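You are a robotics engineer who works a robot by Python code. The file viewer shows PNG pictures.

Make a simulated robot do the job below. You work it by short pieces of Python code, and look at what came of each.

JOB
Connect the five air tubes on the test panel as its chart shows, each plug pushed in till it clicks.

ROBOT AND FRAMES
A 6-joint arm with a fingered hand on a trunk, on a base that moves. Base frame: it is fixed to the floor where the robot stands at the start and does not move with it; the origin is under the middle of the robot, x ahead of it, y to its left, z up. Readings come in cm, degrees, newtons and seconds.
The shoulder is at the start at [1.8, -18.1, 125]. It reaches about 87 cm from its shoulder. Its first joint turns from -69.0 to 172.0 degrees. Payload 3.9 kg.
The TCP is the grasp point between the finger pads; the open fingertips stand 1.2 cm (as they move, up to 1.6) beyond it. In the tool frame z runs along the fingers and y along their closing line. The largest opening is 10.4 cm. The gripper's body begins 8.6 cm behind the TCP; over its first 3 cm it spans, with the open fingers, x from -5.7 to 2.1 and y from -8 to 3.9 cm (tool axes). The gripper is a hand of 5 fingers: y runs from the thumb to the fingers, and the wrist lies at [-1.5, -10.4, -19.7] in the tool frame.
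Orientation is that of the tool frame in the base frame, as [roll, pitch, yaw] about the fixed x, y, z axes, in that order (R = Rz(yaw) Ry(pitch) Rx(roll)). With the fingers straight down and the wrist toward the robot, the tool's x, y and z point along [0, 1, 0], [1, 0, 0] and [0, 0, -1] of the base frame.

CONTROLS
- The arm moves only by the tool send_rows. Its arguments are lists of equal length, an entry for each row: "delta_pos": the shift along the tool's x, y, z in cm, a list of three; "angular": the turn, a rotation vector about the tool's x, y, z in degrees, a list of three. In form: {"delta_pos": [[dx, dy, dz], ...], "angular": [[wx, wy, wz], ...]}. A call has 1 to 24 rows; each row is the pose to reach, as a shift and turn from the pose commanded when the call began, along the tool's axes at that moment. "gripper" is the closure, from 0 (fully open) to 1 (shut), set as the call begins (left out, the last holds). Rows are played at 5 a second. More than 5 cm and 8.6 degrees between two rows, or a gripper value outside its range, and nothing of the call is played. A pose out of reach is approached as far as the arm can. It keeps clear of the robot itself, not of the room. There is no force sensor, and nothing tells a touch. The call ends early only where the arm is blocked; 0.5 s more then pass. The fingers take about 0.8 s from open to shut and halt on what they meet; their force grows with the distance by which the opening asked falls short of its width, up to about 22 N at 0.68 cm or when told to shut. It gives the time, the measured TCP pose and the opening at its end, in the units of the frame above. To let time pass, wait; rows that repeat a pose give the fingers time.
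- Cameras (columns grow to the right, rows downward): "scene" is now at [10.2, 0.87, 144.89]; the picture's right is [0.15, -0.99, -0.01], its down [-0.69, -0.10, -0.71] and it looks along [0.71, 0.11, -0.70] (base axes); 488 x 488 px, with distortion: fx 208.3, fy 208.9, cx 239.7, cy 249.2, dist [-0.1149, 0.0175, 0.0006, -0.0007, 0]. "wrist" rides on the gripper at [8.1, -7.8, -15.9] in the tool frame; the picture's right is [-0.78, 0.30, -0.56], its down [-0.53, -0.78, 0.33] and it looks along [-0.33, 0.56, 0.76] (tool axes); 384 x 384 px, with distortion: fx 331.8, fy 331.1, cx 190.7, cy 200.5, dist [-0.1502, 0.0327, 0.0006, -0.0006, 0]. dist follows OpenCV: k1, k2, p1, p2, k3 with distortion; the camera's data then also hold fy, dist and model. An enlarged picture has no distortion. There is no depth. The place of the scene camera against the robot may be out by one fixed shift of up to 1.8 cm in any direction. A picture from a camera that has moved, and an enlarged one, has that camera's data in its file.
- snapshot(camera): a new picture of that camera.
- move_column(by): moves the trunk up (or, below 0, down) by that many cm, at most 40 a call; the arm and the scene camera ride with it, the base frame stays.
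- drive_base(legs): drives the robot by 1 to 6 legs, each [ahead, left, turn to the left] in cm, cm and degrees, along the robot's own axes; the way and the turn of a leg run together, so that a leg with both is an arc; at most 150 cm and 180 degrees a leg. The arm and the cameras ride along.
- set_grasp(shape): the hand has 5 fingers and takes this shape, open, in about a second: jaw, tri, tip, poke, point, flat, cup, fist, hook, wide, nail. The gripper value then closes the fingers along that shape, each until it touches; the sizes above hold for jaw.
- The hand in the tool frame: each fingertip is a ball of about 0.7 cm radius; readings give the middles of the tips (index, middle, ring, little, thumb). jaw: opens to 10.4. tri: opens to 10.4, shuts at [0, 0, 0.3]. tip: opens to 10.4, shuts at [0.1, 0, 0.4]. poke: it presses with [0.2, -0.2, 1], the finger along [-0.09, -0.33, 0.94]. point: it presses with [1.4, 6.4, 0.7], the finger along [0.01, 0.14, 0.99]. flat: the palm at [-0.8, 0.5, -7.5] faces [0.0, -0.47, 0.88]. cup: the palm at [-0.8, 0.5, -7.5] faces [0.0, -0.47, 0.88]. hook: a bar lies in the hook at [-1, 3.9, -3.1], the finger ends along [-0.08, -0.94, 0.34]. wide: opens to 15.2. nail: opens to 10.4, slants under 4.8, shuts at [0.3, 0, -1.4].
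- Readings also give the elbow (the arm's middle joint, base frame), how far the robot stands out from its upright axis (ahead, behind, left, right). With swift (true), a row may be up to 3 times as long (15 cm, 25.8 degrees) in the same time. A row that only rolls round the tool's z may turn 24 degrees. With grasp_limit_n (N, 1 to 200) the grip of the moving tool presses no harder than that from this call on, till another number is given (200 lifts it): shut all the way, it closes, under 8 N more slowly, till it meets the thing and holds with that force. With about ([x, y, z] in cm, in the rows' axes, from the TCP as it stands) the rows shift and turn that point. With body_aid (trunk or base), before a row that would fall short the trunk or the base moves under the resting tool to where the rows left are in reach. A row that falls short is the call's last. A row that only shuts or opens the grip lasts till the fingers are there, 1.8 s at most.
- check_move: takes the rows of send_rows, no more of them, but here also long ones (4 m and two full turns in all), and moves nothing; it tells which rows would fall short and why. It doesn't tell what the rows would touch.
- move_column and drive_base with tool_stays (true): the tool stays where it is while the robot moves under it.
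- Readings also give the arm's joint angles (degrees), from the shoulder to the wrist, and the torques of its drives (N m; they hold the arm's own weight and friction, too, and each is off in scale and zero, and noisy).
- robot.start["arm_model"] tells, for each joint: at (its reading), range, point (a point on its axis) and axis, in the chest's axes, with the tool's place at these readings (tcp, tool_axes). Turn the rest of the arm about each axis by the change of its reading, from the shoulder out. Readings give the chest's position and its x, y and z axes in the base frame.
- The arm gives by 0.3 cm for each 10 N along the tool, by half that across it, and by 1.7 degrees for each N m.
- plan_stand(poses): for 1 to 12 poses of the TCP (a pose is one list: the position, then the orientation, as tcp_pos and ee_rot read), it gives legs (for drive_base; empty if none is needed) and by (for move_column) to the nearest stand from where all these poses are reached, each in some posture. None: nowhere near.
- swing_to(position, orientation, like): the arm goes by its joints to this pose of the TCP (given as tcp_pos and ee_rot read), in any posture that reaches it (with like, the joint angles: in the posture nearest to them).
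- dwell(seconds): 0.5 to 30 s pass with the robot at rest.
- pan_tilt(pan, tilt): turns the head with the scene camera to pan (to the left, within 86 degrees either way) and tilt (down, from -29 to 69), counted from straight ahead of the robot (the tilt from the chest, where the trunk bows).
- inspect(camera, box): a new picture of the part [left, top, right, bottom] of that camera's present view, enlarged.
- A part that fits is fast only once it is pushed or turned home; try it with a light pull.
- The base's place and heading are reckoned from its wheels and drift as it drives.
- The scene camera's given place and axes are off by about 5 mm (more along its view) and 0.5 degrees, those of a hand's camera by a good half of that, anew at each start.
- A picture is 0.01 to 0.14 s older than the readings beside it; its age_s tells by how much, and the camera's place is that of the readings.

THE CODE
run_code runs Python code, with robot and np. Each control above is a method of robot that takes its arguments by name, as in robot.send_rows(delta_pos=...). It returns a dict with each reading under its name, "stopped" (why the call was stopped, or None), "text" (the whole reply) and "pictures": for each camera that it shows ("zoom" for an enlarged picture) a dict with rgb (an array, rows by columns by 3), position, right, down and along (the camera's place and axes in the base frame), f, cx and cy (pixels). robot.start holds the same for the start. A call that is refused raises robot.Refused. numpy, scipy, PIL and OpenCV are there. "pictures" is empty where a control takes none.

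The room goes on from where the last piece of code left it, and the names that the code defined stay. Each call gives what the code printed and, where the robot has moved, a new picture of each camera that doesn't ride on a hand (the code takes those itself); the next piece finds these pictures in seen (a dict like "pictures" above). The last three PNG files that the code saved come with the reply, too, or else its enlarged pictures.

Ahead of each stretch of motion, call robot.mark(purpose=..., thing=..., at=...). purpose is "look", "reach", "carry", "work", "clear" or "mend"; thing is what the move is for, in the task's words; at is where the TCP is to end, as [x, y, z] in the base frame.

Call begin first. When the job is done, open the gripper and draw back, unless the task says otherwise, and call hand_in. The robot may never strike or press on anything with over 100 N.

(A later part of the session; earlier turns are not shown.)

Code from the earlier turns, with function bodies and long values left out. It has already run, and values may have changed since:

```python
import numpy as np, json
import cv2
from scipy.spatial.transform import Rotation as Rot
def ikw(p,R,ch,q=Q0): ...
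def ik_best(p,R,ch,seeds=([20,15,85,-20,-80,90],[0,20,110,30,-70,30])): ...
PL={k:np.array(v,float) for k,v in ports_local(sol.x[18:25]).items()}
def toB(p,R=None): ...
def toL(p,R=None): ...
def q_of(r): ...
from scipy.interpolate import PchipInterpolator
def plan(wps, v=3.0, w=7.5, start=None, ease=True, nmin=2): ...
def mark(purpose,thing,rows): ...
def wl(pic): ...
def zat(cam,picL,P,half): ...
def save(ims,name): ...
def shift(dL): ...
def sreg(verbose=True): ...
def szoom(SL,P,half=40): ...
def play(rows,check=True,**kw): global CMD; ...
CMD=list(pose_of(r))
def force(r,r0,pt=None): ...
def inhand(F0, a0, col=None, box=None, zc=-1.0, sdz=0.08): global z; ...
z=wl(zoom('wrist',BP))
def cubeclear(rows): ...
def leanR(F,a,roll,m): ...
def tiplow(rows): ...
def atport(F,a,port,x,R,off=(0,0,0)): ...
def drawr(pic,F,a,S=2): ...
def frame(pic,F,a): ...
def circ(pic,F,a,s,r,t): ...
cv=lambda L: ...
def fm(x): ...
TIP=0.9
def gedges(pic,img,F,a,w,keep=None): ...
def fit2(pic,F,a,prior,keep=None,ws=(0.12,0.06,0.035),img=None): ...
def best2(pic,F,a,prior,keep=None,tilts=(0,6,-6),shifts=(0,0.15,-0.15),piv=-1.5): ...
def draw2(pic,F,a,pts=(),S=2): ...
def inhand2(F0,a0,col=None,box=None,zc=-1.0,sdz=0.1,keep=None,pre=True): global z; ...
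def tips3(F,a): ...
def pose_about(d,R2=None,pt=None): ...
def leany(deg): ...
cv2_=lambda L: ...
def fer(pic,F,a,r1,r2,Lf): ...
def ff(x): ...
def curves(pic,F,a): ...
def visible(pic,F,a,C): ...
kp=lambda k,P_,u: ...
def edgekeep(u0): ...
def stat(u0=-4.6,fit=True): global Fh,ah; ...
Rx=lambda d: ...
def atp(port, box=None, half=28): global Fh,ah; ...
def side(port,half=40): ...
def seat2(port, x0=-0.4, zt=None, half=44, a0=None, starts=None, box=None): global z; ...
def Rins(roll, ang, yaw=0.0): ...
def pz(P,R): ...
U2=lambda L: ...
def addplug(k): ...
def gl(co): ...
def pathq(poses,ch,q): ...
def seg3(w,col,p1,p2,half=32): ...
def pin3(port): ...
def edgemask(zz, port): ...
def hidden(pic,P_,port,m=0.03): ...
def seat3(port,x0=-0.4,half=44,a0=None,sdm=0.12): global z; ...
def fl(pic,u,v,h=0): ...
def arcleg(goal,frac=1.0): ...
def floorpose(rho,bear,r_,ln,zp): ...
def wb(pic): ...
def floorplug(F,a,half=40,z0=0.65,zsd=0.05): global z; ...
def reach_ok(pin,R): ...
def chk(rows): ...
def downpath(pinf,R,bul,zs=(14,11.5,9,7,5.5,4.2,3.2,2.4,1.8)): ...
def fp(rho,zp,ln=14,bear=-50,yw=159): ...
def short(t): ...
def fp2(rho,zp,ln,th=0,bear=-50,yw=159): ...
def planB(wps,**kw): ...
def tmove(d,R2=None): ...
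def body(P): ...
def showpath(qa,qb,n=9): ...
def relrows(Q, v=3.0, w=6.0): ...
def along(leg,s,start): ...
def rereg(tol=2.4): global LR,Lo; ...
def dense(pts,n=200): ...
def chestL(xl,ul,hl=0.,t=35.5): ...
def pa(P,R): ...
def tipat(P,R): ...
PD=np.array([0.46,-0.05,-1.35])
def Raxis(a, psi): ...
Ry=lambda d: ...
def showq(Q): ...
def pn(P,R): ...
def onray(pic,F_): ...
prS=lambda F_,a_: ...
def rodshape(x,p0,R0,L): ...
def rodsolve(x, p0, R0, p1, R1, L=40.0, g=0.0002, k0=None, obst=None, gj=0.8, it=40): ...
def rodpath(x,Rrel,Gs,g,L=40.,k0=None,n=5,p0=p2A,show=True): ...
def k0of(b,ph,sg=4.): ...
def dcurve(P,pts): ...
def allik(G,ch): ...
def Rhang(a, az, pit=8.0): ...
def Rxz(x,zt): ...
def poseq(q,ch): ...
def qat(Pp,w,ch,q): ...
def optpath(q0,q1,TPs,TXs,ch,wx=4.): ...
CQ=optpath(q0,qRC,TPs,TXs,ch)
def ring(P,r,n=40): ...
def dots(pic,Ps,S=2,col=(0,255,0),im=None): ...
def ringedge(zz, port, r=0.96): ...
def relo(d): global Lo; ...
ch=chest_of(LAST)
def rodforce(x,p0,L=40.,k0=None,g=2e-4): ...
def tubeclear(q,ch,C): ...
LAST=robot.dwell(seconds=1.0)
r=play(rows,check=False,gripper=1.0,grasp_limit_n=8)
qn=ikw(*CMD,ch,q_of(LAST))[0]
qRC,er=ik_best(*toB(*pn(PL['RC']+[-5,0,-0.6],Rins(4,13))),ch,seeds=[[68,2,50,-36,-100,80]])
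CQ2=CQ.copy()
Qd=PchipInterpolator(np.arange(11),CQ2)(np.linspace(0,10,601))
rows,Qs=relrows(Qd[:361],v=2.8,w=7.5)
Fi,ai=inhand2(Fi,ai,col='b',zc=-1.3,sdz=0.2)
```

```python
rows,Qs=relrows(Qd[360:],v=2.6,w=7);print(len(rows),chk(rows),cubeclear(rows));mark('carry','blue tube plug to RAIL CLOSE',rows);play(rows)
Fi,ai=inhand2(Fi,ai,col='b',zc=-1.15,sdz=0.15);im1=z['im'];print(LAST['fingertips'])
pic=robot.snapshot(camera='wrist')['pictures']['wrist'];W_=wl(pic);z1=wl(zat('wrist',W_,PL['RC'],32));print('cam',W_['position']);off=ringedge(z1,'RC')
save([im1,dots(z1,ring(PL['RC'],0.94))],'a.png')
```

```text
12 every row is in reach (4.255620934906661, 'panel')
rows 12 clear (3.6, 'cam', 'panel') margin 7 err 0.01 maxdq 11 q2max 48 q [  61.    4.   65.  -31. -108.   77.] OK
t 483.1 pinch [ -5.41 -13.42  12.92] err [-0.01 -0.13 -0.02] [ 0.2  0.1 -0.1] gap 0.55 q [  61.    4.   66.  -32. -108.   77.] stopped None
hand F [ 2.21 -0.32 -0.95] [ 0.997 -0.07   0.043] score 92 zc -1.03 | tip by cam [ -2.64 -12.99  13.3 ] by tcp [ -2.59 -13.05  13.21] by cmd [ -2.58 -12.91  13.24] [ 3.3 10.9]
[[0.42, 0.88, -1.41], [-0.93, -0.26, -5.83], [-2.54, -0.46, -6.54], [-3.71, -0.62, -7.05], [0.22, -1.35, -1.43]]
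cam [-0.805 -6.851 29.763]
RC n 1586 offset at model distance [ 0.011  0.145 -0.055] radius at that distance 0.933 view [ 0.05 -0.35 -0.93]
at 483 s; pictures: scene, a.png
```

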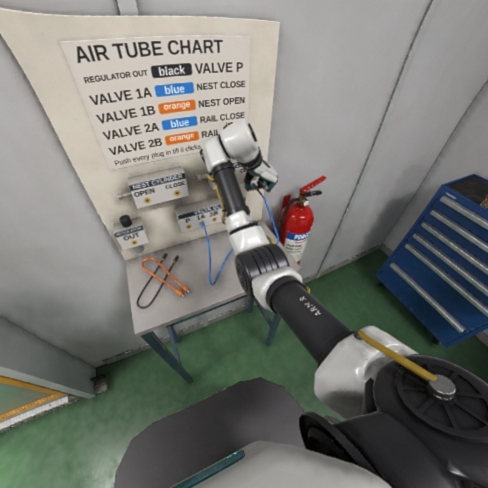

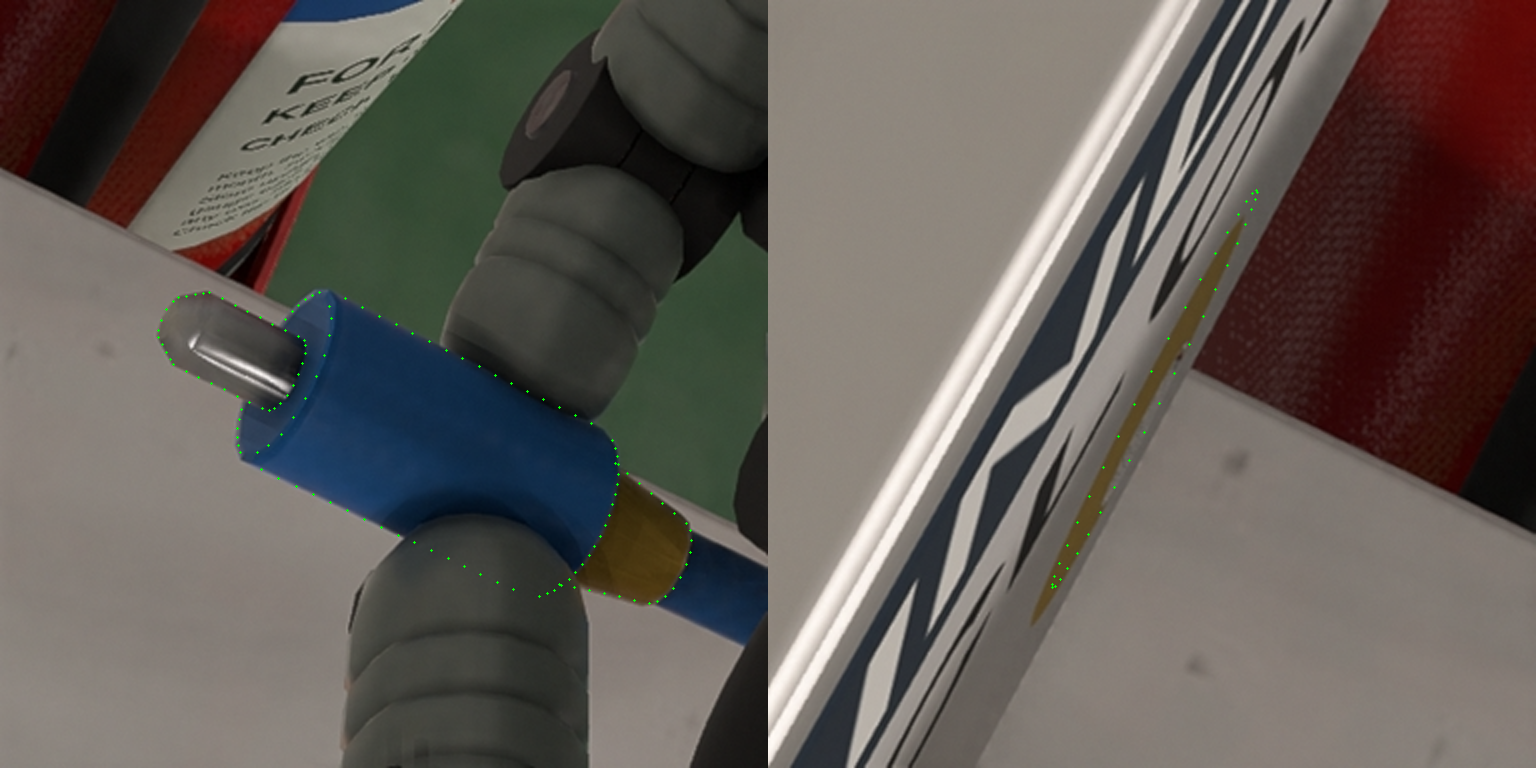

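```python
def shifted(picL,d):
    q=dict(picL);q['position']=picL['position']+np.array(d,float);return q
def both(F,a,off,SL,half=10):
    # plug pose in the panel frame from the wrist picture (tied to the port's ring) and the scene picture (tied to the ports)
    pt,Rt=inhand.pose;Fw,aw=pt+Rt@F-off,Rt@a;zs=szoom(SL,Fw-1.2*aw,half);cam=wl(inhand.zr)['position']-off;v=(Fw-cam)/np.linalg.norm(Fw-cam)
    pr=lambda F_,a_:np.r_[np.cross(F_-Fw,v)/0.1,(F_-Fw)@v/0.5,(a_-aw)/0.02]
    F2,a2,sc,E=best2(zs,Fw,aw,pr,tilts=(0,),shifts=(0,0.1,-0.1));print('wrist',Fw.round(2),'scene',F2.round(2),round(sc),'along view %.2f'%((F2-Fw)@v));return Fw,aw,F2,a2,zs
SL=sreg();Fw,aw,F2,a2,zs=both(Fi,ai,off,SL);save([draw2(zs,Fw,aw),draw2(zs,F2,a2)],'a.png')
```

```text
scene reg ['1B', 'NC', 'NO', 'P', 'REG'] [-0.05 -0.01  0.17] [ 0.06 -0.04  0.19] rms 0.57
wrist [ -3.54 -13.18  13.19] scene [ -3.55 -13.25  12.98] 75 along view 0.22
at 483 s; pictures: a.png
```

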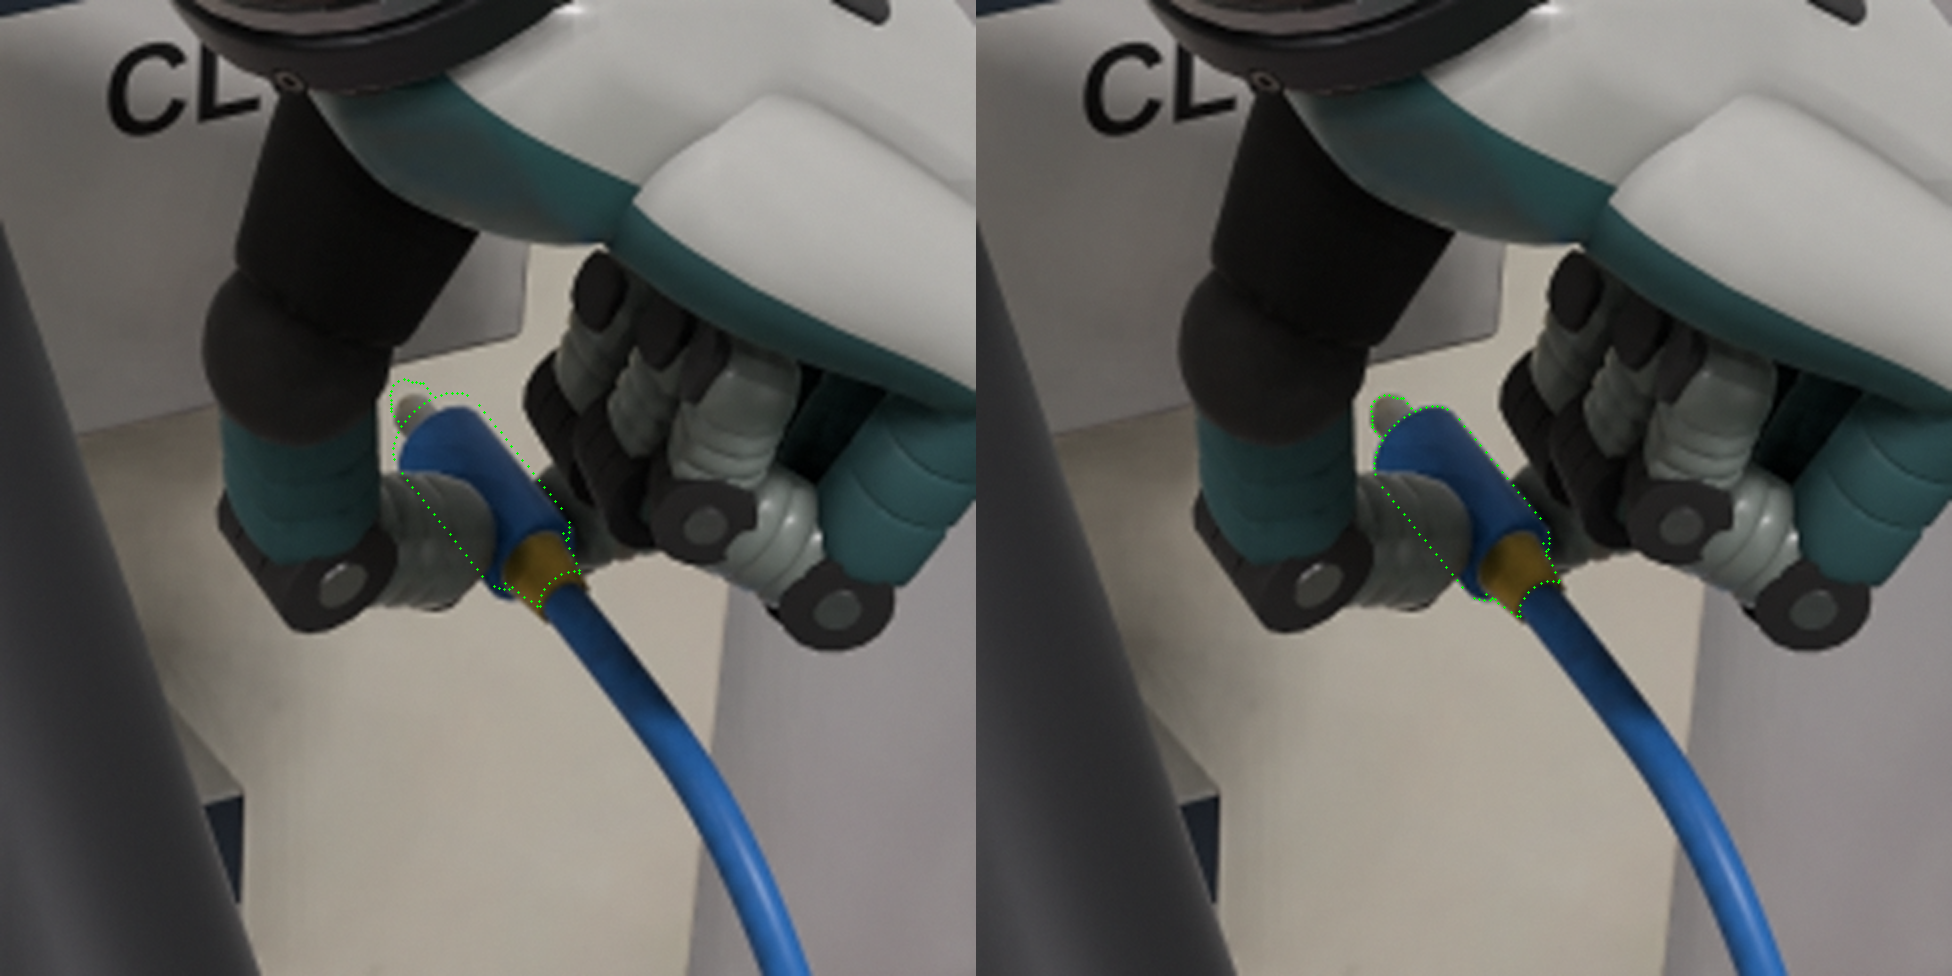

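```python
def goto_tip(tipnow,tipnew,R2,F,a):
    # the tip is measured at tipnow: command that moves it to tipnew while the hand turns to R2
    t_=F+TIP*a;pc,Rc=toL(*CMD);return pc+Rc@t_+np.array(tipnew,float)-np.array(tipnow,float)-R2@t_,R2
G=goto_tip([-2.67,-13.19,13.19],PL['RC']+[-0.3,0,-0.02],Rins(4,10,-1),Fi,ai);rows=plan([G],v=0.9,w=3);print(chk(rows),cubeclear(rows))
mark('carry','blue tube plug to RAIL CLOSE',rows);play(rows)
Fi,ai=inhand2(Fi,ai,col='b',zc=-1.03,sdz=0.1,keep=lambda k,P_,u:(P_[...,0]<-1.0));im1=z['im']
SL=sreg();Fw,aw,F2,a2,zs=both(Fi,ai,np.zeros(3),SL,8);print('tip scene',F2+TIP*a2-PL['RC'])
save([im1,cv2.resize(dots(zs,np.r_[ring(PL['RC'],0.94),ring(PL['RC'],0.3)],im=draw2(zs,F2,a2),col=(255,0,0)),(900,900))],'a.png')
```

```text
every row is in reach (1.0107437171307851, 'panel')
rows 4 clear (0.4, 'cam', 'panel') margin 8 err 0.02 maxdq 4 q2max 4 q [  68.    4.   53.  -32. -105.   77.] OK
t 484.2 pinch [ -3.05 -13.32  13.83] err [-0.02 -0.17 -0.05] [0.  0.1 0.1] gap 0.56 q [  68.    4.   53.  -32. -105.   77.] stopped None
hand F [ 2.2  -0.24 -0.91] [ 0.999 -0.038  0.022] score 50 zc -0.95 | tip by cam [ -0.16 -12.96  14.1 ] by tcp [ -0.22 -13.    13.93] by cmd [ -0.21 -12.83  13.99] [2.6 8.8]
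scene reg ['1B', 'NC', 'NO', 'P', 'REG'] [-0.04 -0.    0.17] [ 0.06 -0.04  0.19] rms 0.58
wrist [ -1.05 -13.    13.96] scene [ -1.12 -13.09  13.92] 63 along view 0.08
tip scene [-0.232 -0.046  0.048]
at 484 s; pictures: scene, a.png
```

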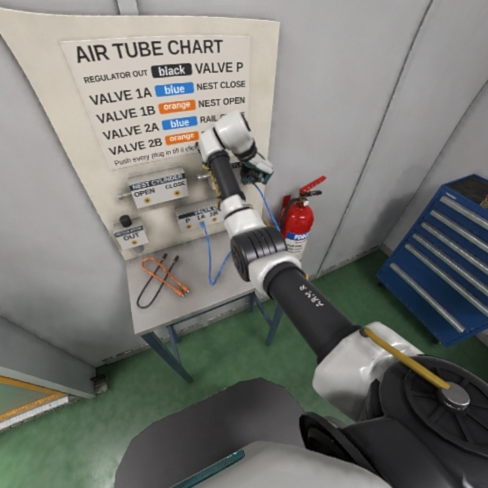

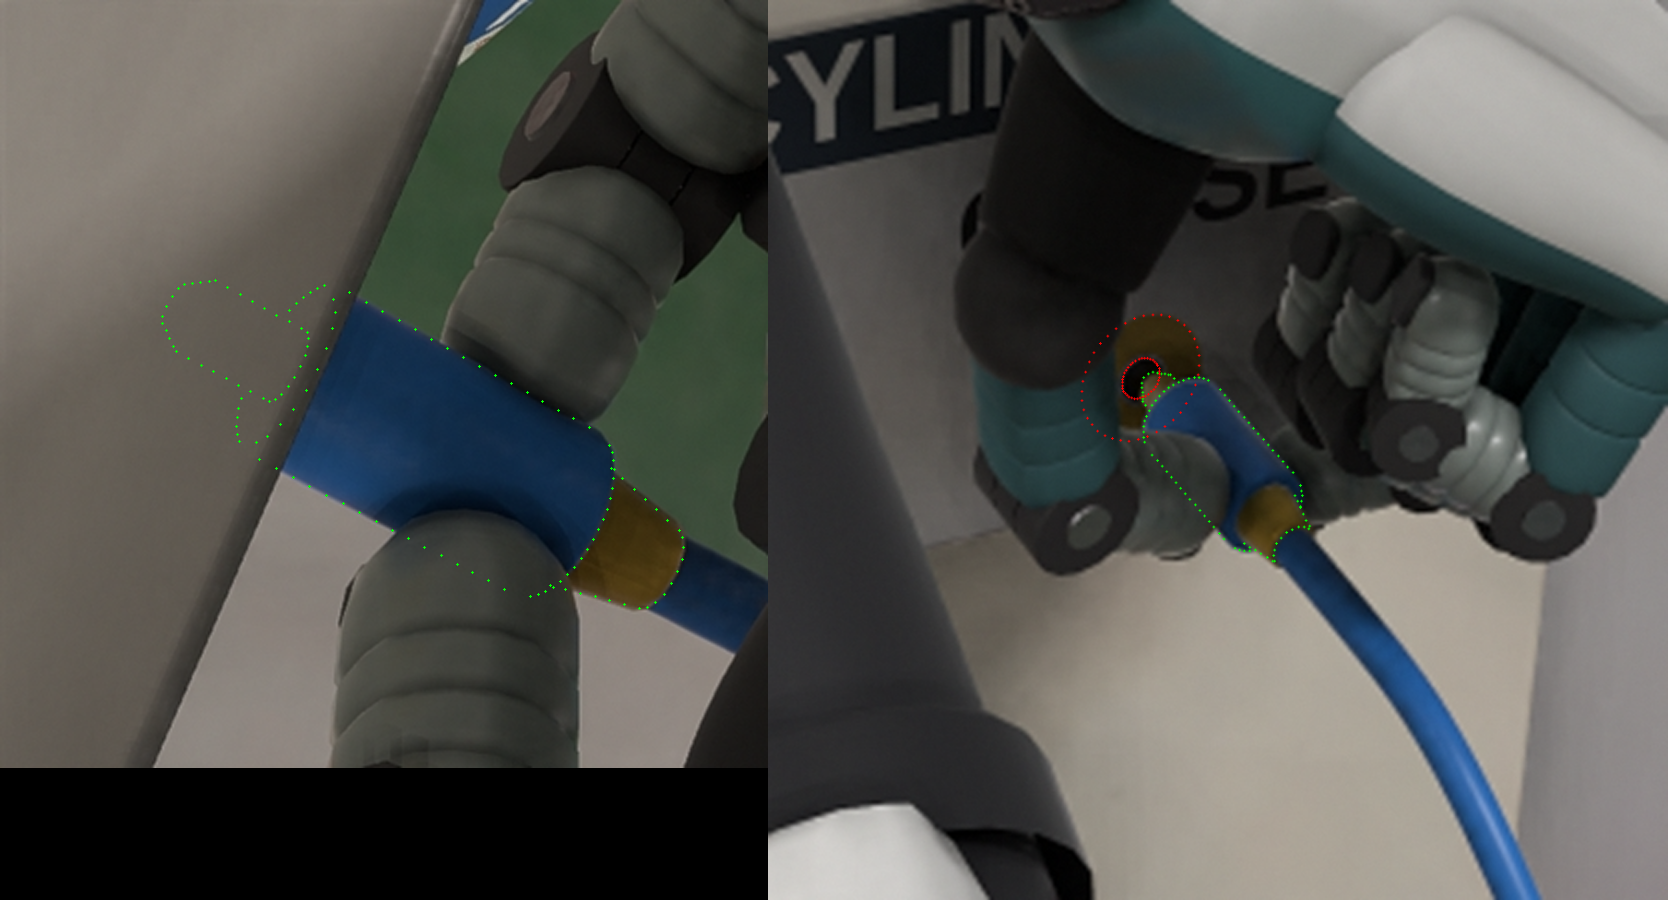

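```python
T0q=np.array(LAST['joint torques'])
rows=[shift([0.25,0.03,0.0]),shift([0.45,0.05,0.02]),shift([0.45,0.05,0.02])];mark('work','blue tube plug into RAIL CLOSE',rows);play(rows,check=False)
print('force',force(LAST,T0q))
Fi,ai=inhand2(Fi,ai,col='b',zc=-1.0,sdz=0.1,keep=lambda k,P_,u:(P_[...,0]<-1.25),pre=False);im1=z['im']
Fw,aw,F2,a2,zs=both(Fi,ai,np.zeros(3),SL,8);print('tip scene',F2+TIP*a2-PL['RC'],a2)
save([im1,cv2.resize(dots(zs,np.r_[ring(PL['RC'],0.94)],im=draw2(zs,F2,a2),col=(255,0,0)),(900,900))],'a.png')
```

```text
t 485.1 pinch [ -2.65 -13.33  13.88] err [-0.07 -0.23 -0.02] [0.  0.  0.1] gap 0.56 q [  69.    4.   52.  -32. -104.   78.] stopped None
force (array([ 3. , -0.3,  0.2]), array([-0.2, -0.4, -0. , -0. , -0.1,  0.1]))
hand F [ 2.18 -0.34 -0.97] [ 0.997 -0.067  0.024] score 39 zc -1.01 | tip by cam [  0.12 -13.01  14.17] by tcp [  0.14 -12.89  14.05] by cmd [  0.2  -12.66  14.07] [4.2 8.8]
wrist [ -0.77 -13.08  14.03] scene [ -0.8  -12.99  13.93] 66 along view 0.07
tip scene [0.09  0.084 0.058] [0.989 0.074 0.131]
at 485 s; pictures: scene, a.png
```

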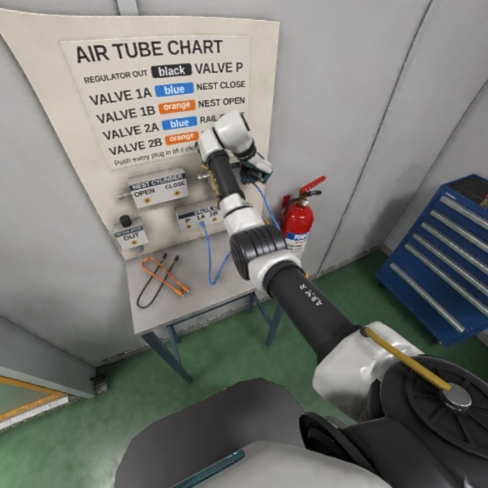

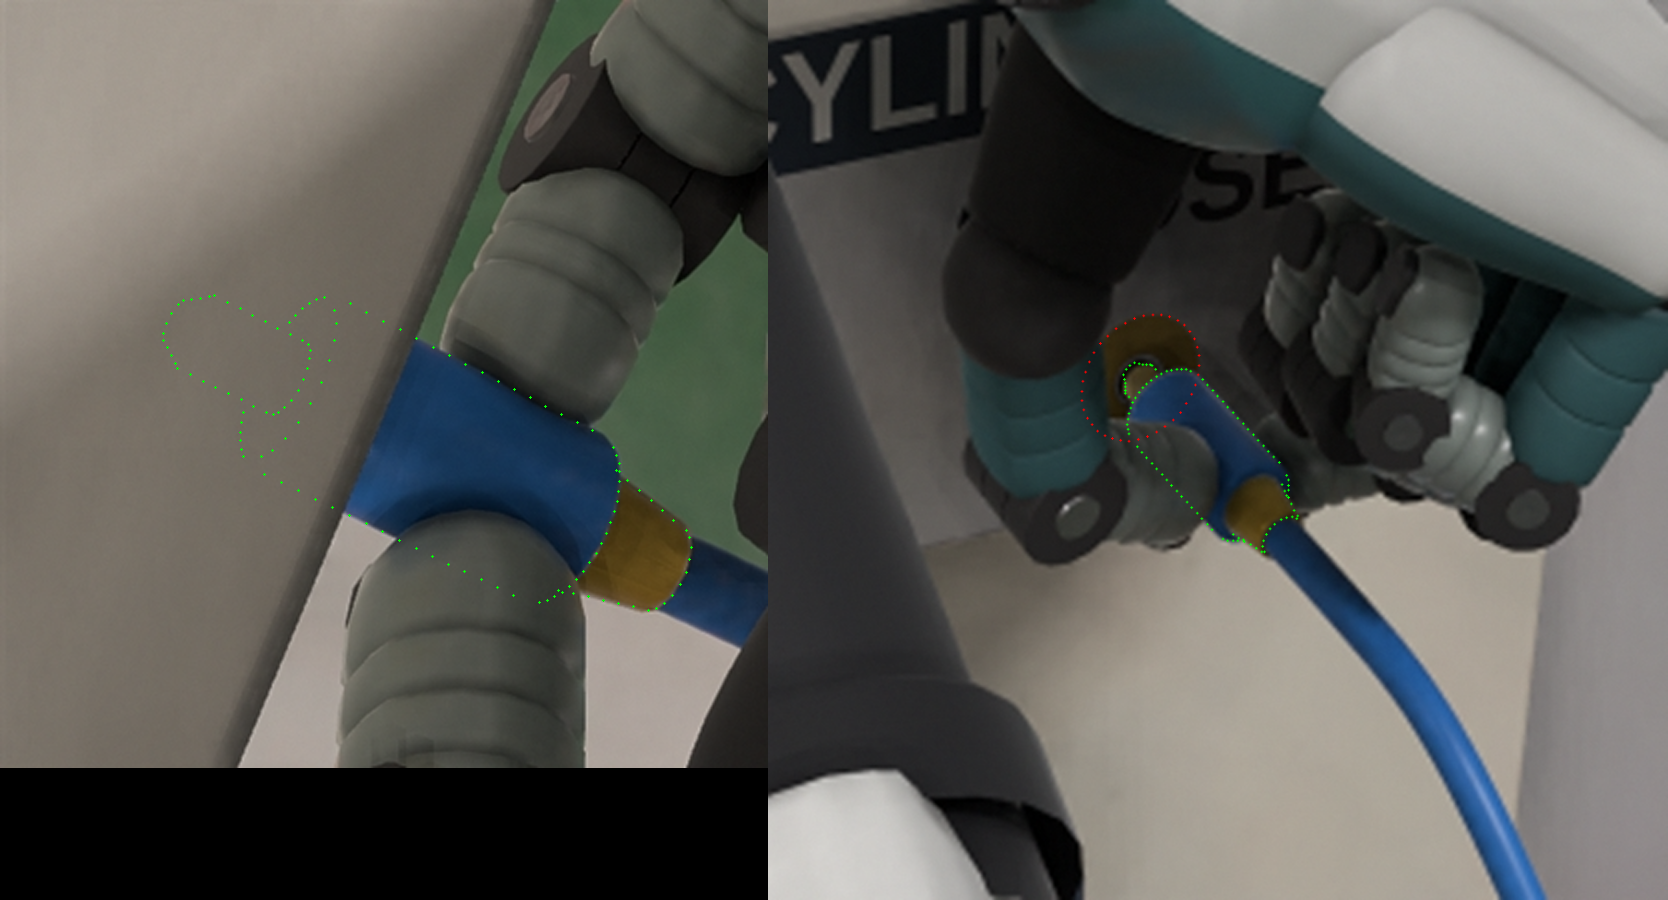

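```python
PAs=np.array([0.4,-0.2,-1.0])
rows=plan([pose_about([0.02,0.12,0.42],leany(2),PAs)],v=0.25,w=1.5,ease=False)+[]
rows+= [rows[-1]];play(rows,check=False,grasp_limit_n=12);print('force',force(LAST,T0q))
Fi,ai=inhand2(Fi+[0,0,0.3],[0.98,-0.05,0.2],col='b',zc=-1.0,sdz=0.1,keep=lambda k,P_,u:(P_[...,0]<-1.2),pre=False);im1=z['im']
Fw,aw,F2,a2,zs=both(Fi,ai,np.zeros(3),SL,8);print('tip scene',F2+TIP*a2-PL['RC'],a2,'pinch',F2-1.8*a2-PL['RC'])
save([im1,cv2.resize(dots(zs,np.r_[ring(PL['RC'],0.94)],im=draw2(zs,F2,a2),col=(255,0,0)),(900,900))],'a.png')
```

```text
t 485.9 pinch [ -2.64 -13.28  14.21] err [-0.07 -0.3  -0.11] [ 0.1  0.2 -0.2] gap 0.56 q [  68.    4.   54.  -32. -104.   78.] stopped None
force (array([0.7, 0.8, 1.4]), array([-1. , -0.7,  0.4, -0.2,  0. ,  0.1]))
hand F [ 2.1  -0.26 -0.65] [ 0.985 -0.041  0.165] score 43 zc -0.91 | tip by cam [  0.06 -12.91  14.12] by tcp [  0.15 -12.93  14.  ] by cmd [  0.22 -12.62  14.12] [2.8 2.3]
wrist [ -0.83 -12.95  14.09] scene [ -0.87 -12.97  14.08] 57 along view 0.02
tip scene [0.031 0.06  0.088] [ 0.999  0.032 -0.005] pinch [-2.668 -0.027  0.101]
at 486 s; pictures: scene, a.png
```

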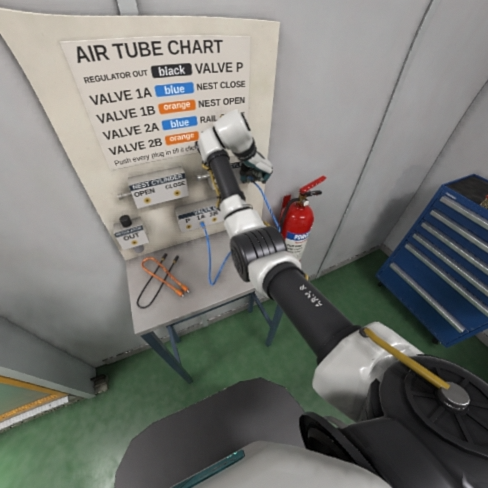

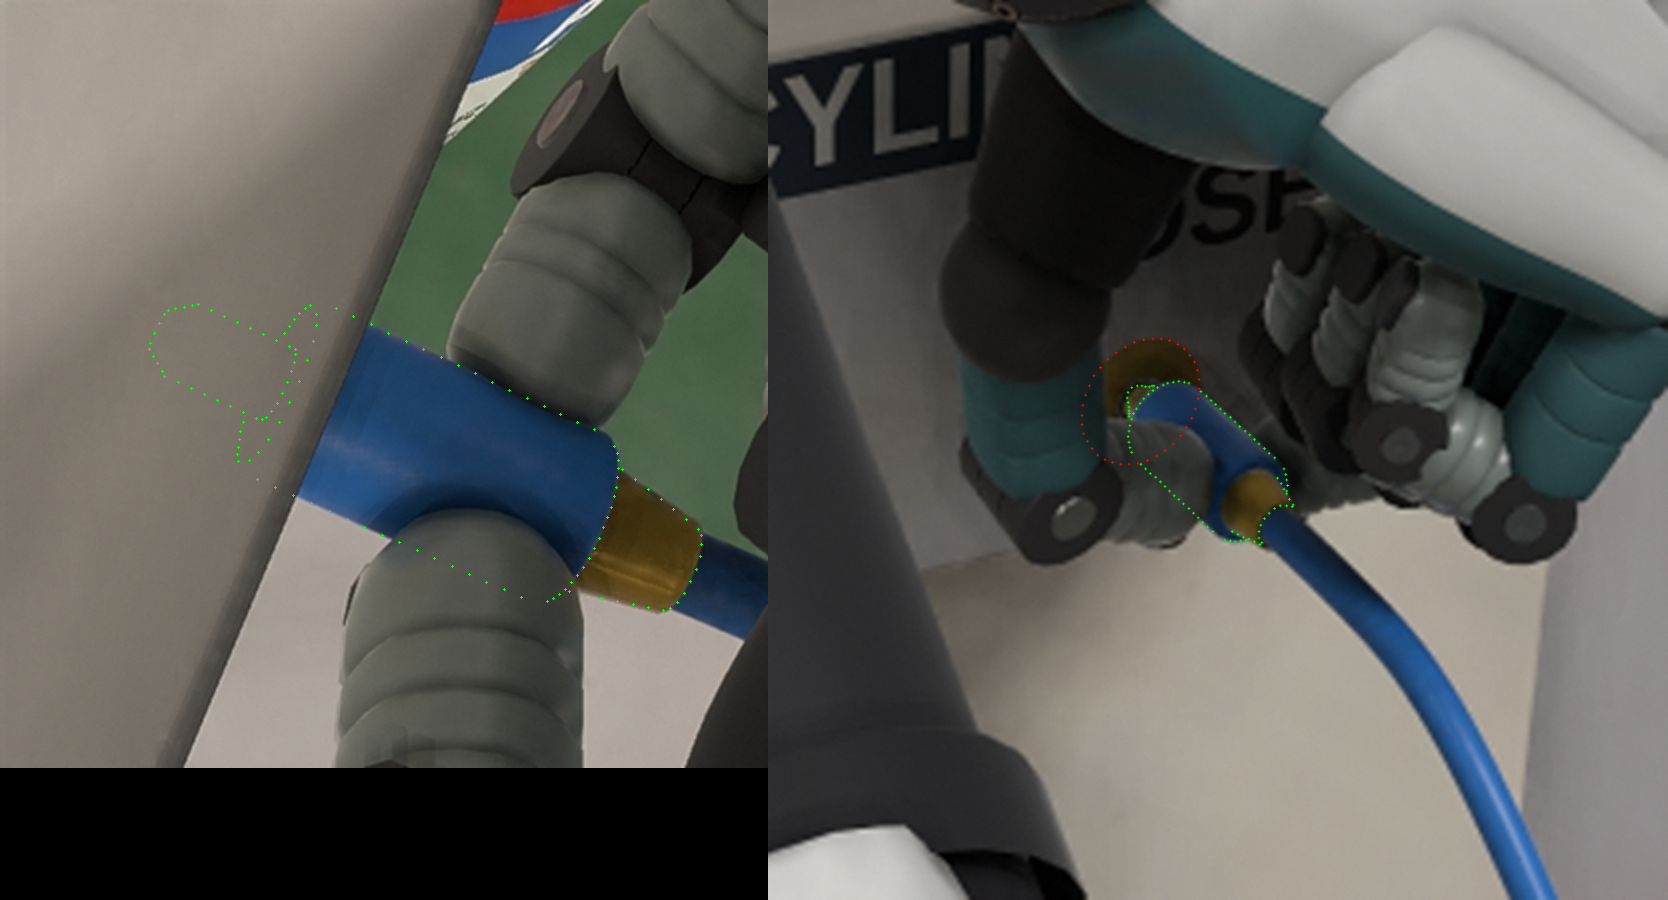

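```python
def look_ins(port,Fi,ai,zc=-0.95,xk=-1.3):
    Fi,ai=inhand2(Fi,ai,zc=zc,sdz=0.1,keep=lambda k,P_,u:(P_[...,0]<xk),pre=False);im1=z['im']
    Fw,aw,F2,a2,zs=both(Fi,ai,np.zeros(3),SL,8);print('scene F',(F2-PL[port]).round(2),a2.round(3),'force',force(LAST,T0q)[0],LAST['fingertips'][0],LAST['fingertips'][4])
    save([im1,cv2.resize(dots(zs,np.r_[ring(PL[port],0.94)],im=draw2(zs,F2,a2),col=(255,0,0)),(900,900))],'a.png');return Fi,ai
rows=[shift([0.22,0.0,-0.04]),shift([0.45,0.0,-0.06]),shift([0.45,0.0,-0.06])];play(rows,check=False,grasp_limit_n=14)
Fi,ai=look_ins('RC',Fi,ai)
```

```text
t 486.9 pinch [ -2.35 -13.24  14.27] err [-0.23 -0.25  0.01] [ 0.1  0.2 -0.3] gap 0.56 q [  69.    4.   52.  -32. -103.   79.] stopped None
hand F [ 2.03 -0.34 -0.74] [ 0.982 -0.088  0.169] score 38 zc -1.02 | tip by cam [  0.28 -12.96  14.21] by tcp [  0.35 -12.78  14.14] by cmd [  0.57 -12.5   14.14] [5.5 2.3]
wrist [ -0.61 -13.04  14.17] scene [ -0.59 -12.96  14.06] 53 along view 0.08
scene F [-0.59  0.04  0.07] [0.997 0.074 0.002] force [6.6 0.6 1.2] [0.42, 0.8, -1.35] [0.16, -1.34, -1.49]
at 487 s; pictures: scene, a.png
```

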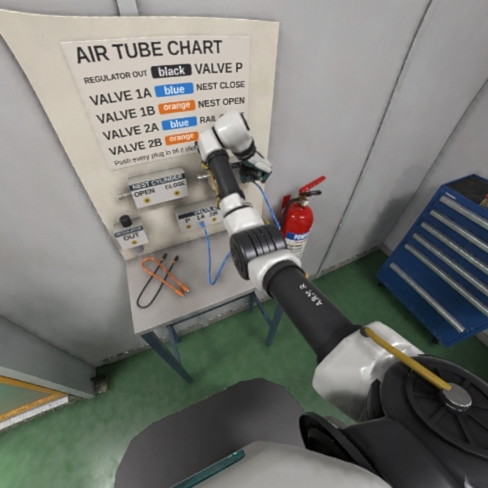

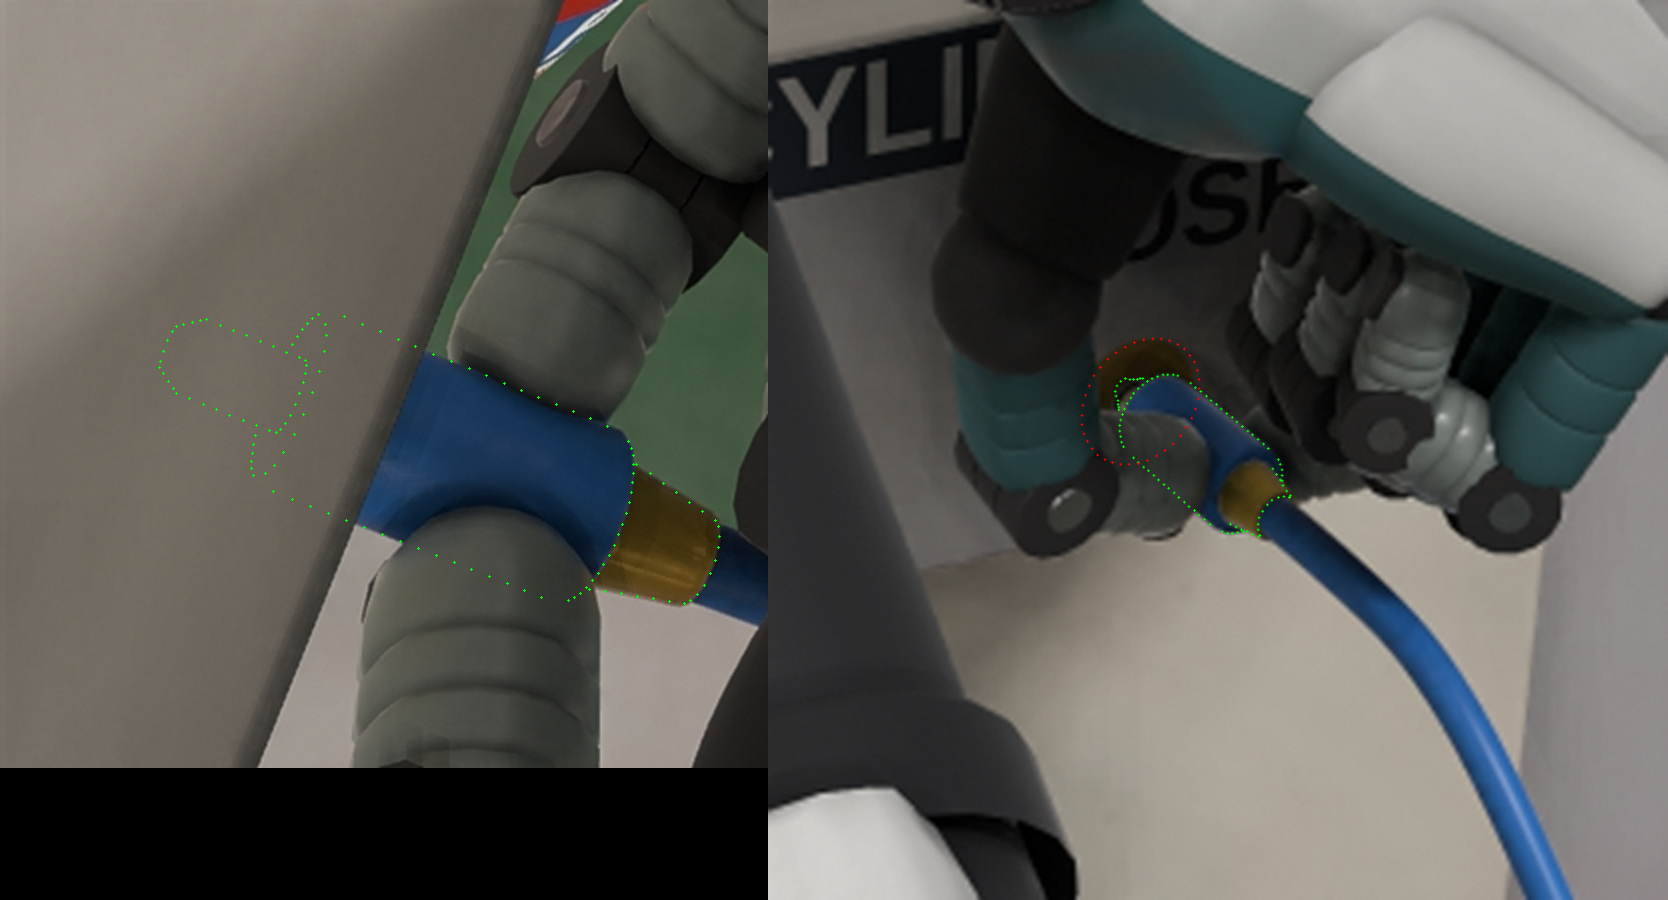

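```python
rows=[shift([0.2,0.12,-0.03]),shift([0.45,0.2,-0.06]),shift([0.45,0.2,-0.06])];print(cubeclear(rows));play(rows,check=False,grasp_limit_n=18)
Fi,ai=look_ins('RC',Fi,ai,xk=-1.4)
```

```text
(0.27211144583649816, 'panel')
t 487.6 pinch [ -2.14 -13.09  14.03] err [-0.48 -0.3  -0.17] [ 0.1  0.2 -0.5] gap 0.54 q [  70.    3.   50.  -32. -103.   80.] stopped None
hand F [ 1.93 -0.21 -0.78] [ 0.991 -0.044  0.124] score 35 zc -0.96 | tip by cam [  0.43 -12.85  14.28] by tcp [  0.46 -12.81  13.95] by cmd [  0.93 -12.49  14.12] [2.4 4.6]
wrist [ -0.46 -12.89  14.21] scene [ -0.47 -12.92  14.13] 15 along view 0.09
scene F [-0.47  0.08  0.14] [0.998 0.021 0.057] force [10.8  2.4  0.6] [0.41, 0.92, -1.36] [0.18, -1.23, -1.5]
at 488 s; pictures: scene, a.png
```

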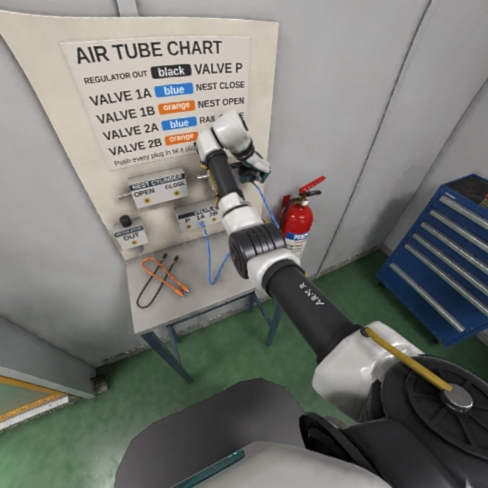

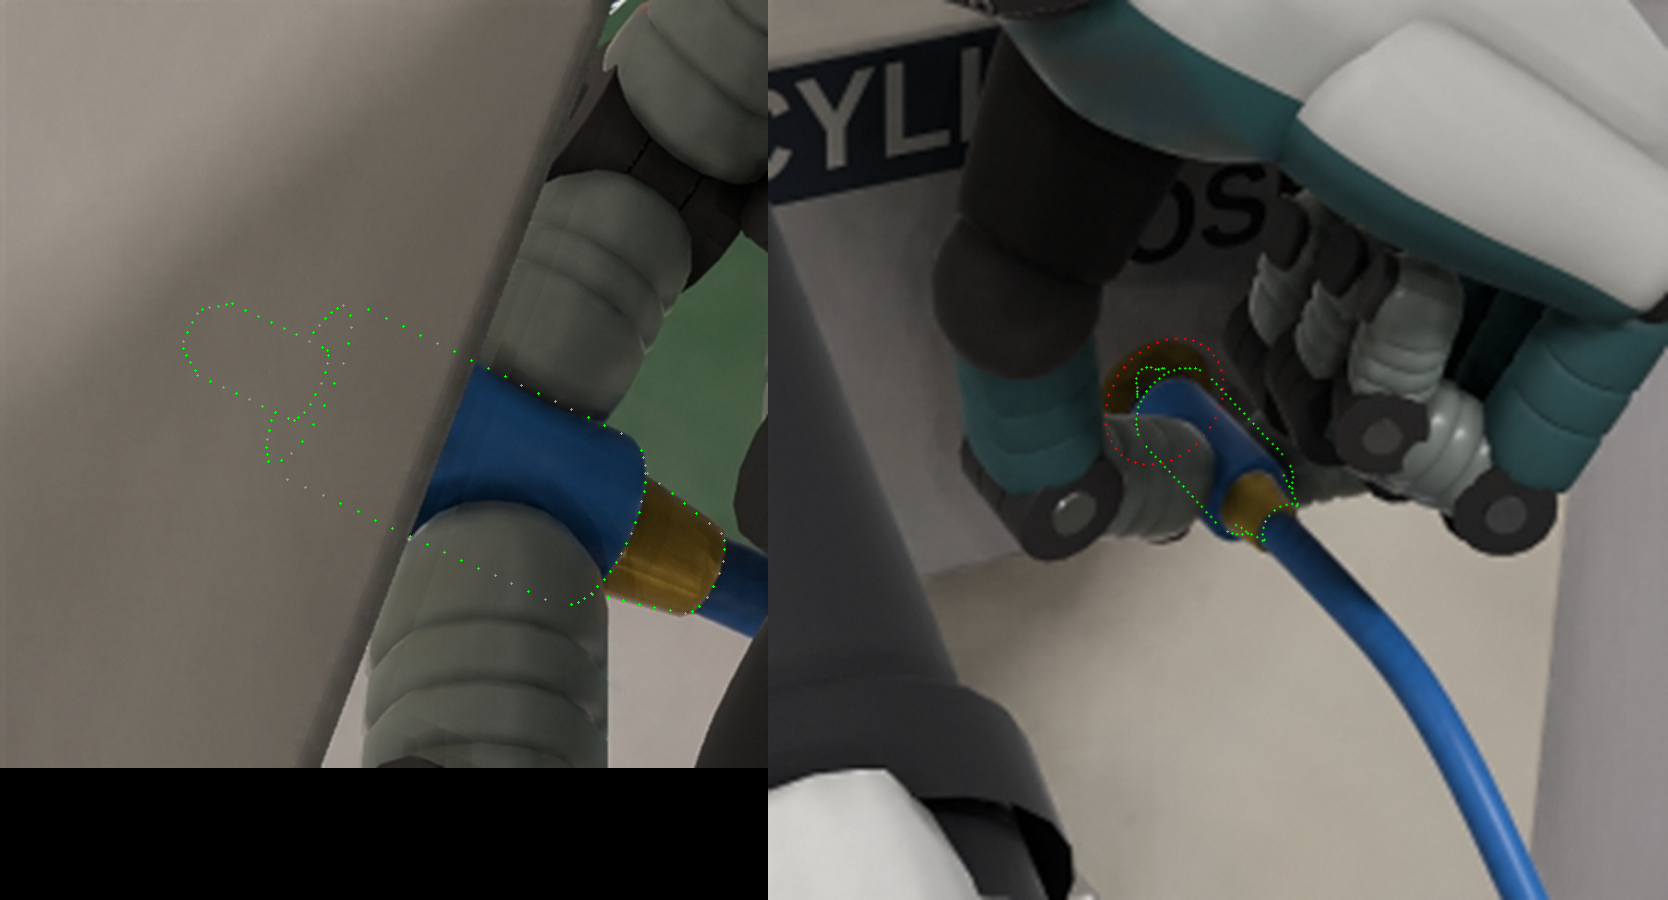

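```python
Rn=Rins(4,14,-1);G=(PL['RC']+[-2.36,0.05,-0.15]-np.array([-0.03,-0.25,-0.05])-Rn@PD,Rn)
pc,Rc=toL(*CMD);print('cmd PD now',pc+Rc@PD-PL['RC'])
rows=[shift([-0.45,-0.1,0])]
play(rows,check=False)
rows=[shift([0,0,0])]+plan([G],v=0.3,w=1.5);print(cubeclear(rows));play(rows,check=False,gripper=0.82)
Fi,ai=inhand2([2.35,-0.05,-1.0],[0.99,0,0.13],zc=-1.3,sdz=0.3,keep=lambda k,P_,u:(P_[...,0]<-1.3),pre=False);im1=z['im']
Fw,aw,F2,a2,zs=both(Fi,ai,np.zeros(3),SL,8);print('scene F',(F2-PL['RC']).round(2),a2.round(3))
save([im1,cv2.resize(dots(zs,np.r_[ring(PL['RC'],0.94)],im=draw2(zs,F2,a2),col=(255,0,0)),(900,900))],'a.png')
```

```text
cmd PD now [-1.527  0.27   0.297]
t 488.3 pinch [ -2.25 -13.27  14.23] err [-0.13 -0.38  0.03] [ 0.3 -0.  -0.1] gap 0.53 q [  69.    3.   52.  -32. -103.   79.] stopped None
(0.7221114458364992, 'panel')
t 490.1 pinch [ -2.39 -13.02  13.69] err [ 0.08 -0.27 -0.11] [ 0.2  0.2 -0.4] gap 1.94 q [  66.    3.   56.  -32. -103.   80.] stopped None
hand F [ 2.32 -0.1  -1.01] [ 0.99  -0.034  0.133] score 53 zc -1.27 | tip by cam [  0.39 -12.99  14.09] by tcp [  0.54 -12.88  14.  ] by cmd [  0.45 -12.59  14.12] [2.  6.2]
wrist [ -0.51 -13.03  13.99] scene [ -0.49 -12.97  14.02] 55 along view -0.05
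scene F [-0.49  0.04  0.03] [0.997 0.024 0.073]
at 490 s; pictures: scene, a.png
```

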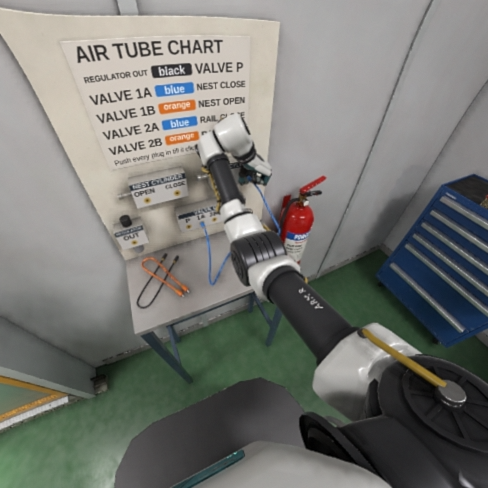

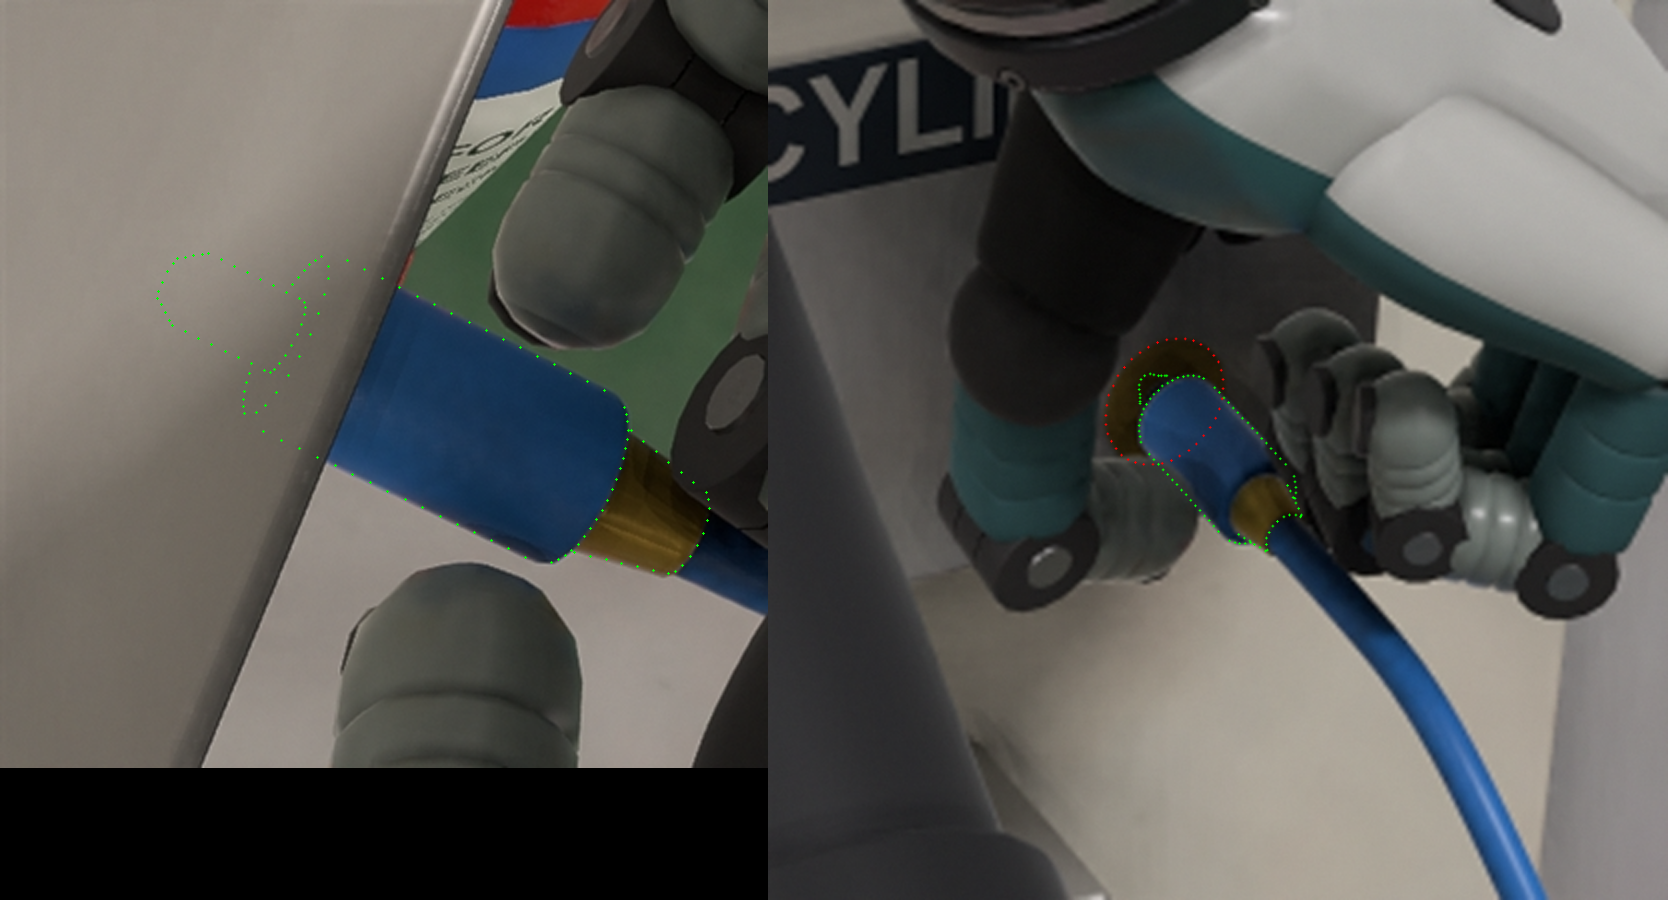

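```python
T0q=np.array(LAST['joint torques'])
play([shift([0,0,-0.1])]*3,check=False,gripper=1.0,grasp_limit_n=18);print(force(LAST,T0q)[0])
rows=[shift([0.1,0.03,0.18]),shift([0.45,0.12,0.22]),shift([0.8,0.2,0.22]),shift([1.05,0.25,0.22]),shift([1.05,0.25,0.22])];print(cubeclear(rows))
play(rows,check=False)
Fi,ai=look_ins('RC',np.array([2.2,-0.2,-1.0]),[0.98,-0.03,0.2],zc=-1.3,xk=-1.4)
```

```text
t 491.3 pinch [ -2.38 -12.89  13.56] err [ 0.08 -0.13 -0.14] [ 0.2  0.3 -0.4] gap 0.69 q [  66.    3.   56.  -32. -103.   80.] stopped None
[0.6 0.7 1.8]
(0.6518580108641121, 'panel')
t 492.8 pinch [ -1.6  -12.61  13.39] err [-0.18 -0.11 -0.53] [ 0.2  0.3 -0.1] gap 0.0 q [  68.    3.   52.  -32. -101.   81.] stopped None
hand F [ 1.97 -0.54 -1.  ] [ 0.961 -0.23   0.154] score 9 zc -1.23 | tip by cam [  1.02 -12.12  13.47] by tcp [  0.96 -11.84  13.61] by cmd [  1.13 -11.72  14.15] [13.7  5.4]
wrist [  0.15 -12.33  13.38] scene [  0.11 -12.44  13.53] 21 along view -0.09
scene F [ 0.11  0.56 -0.46] [0.971 0.199 0.13 ] force [6.2 2.1 7.5] [0.49, 0.54, -1.3] [0.18, -0.79, -1.57]
at 493 s; pictures: scene, a.png
```

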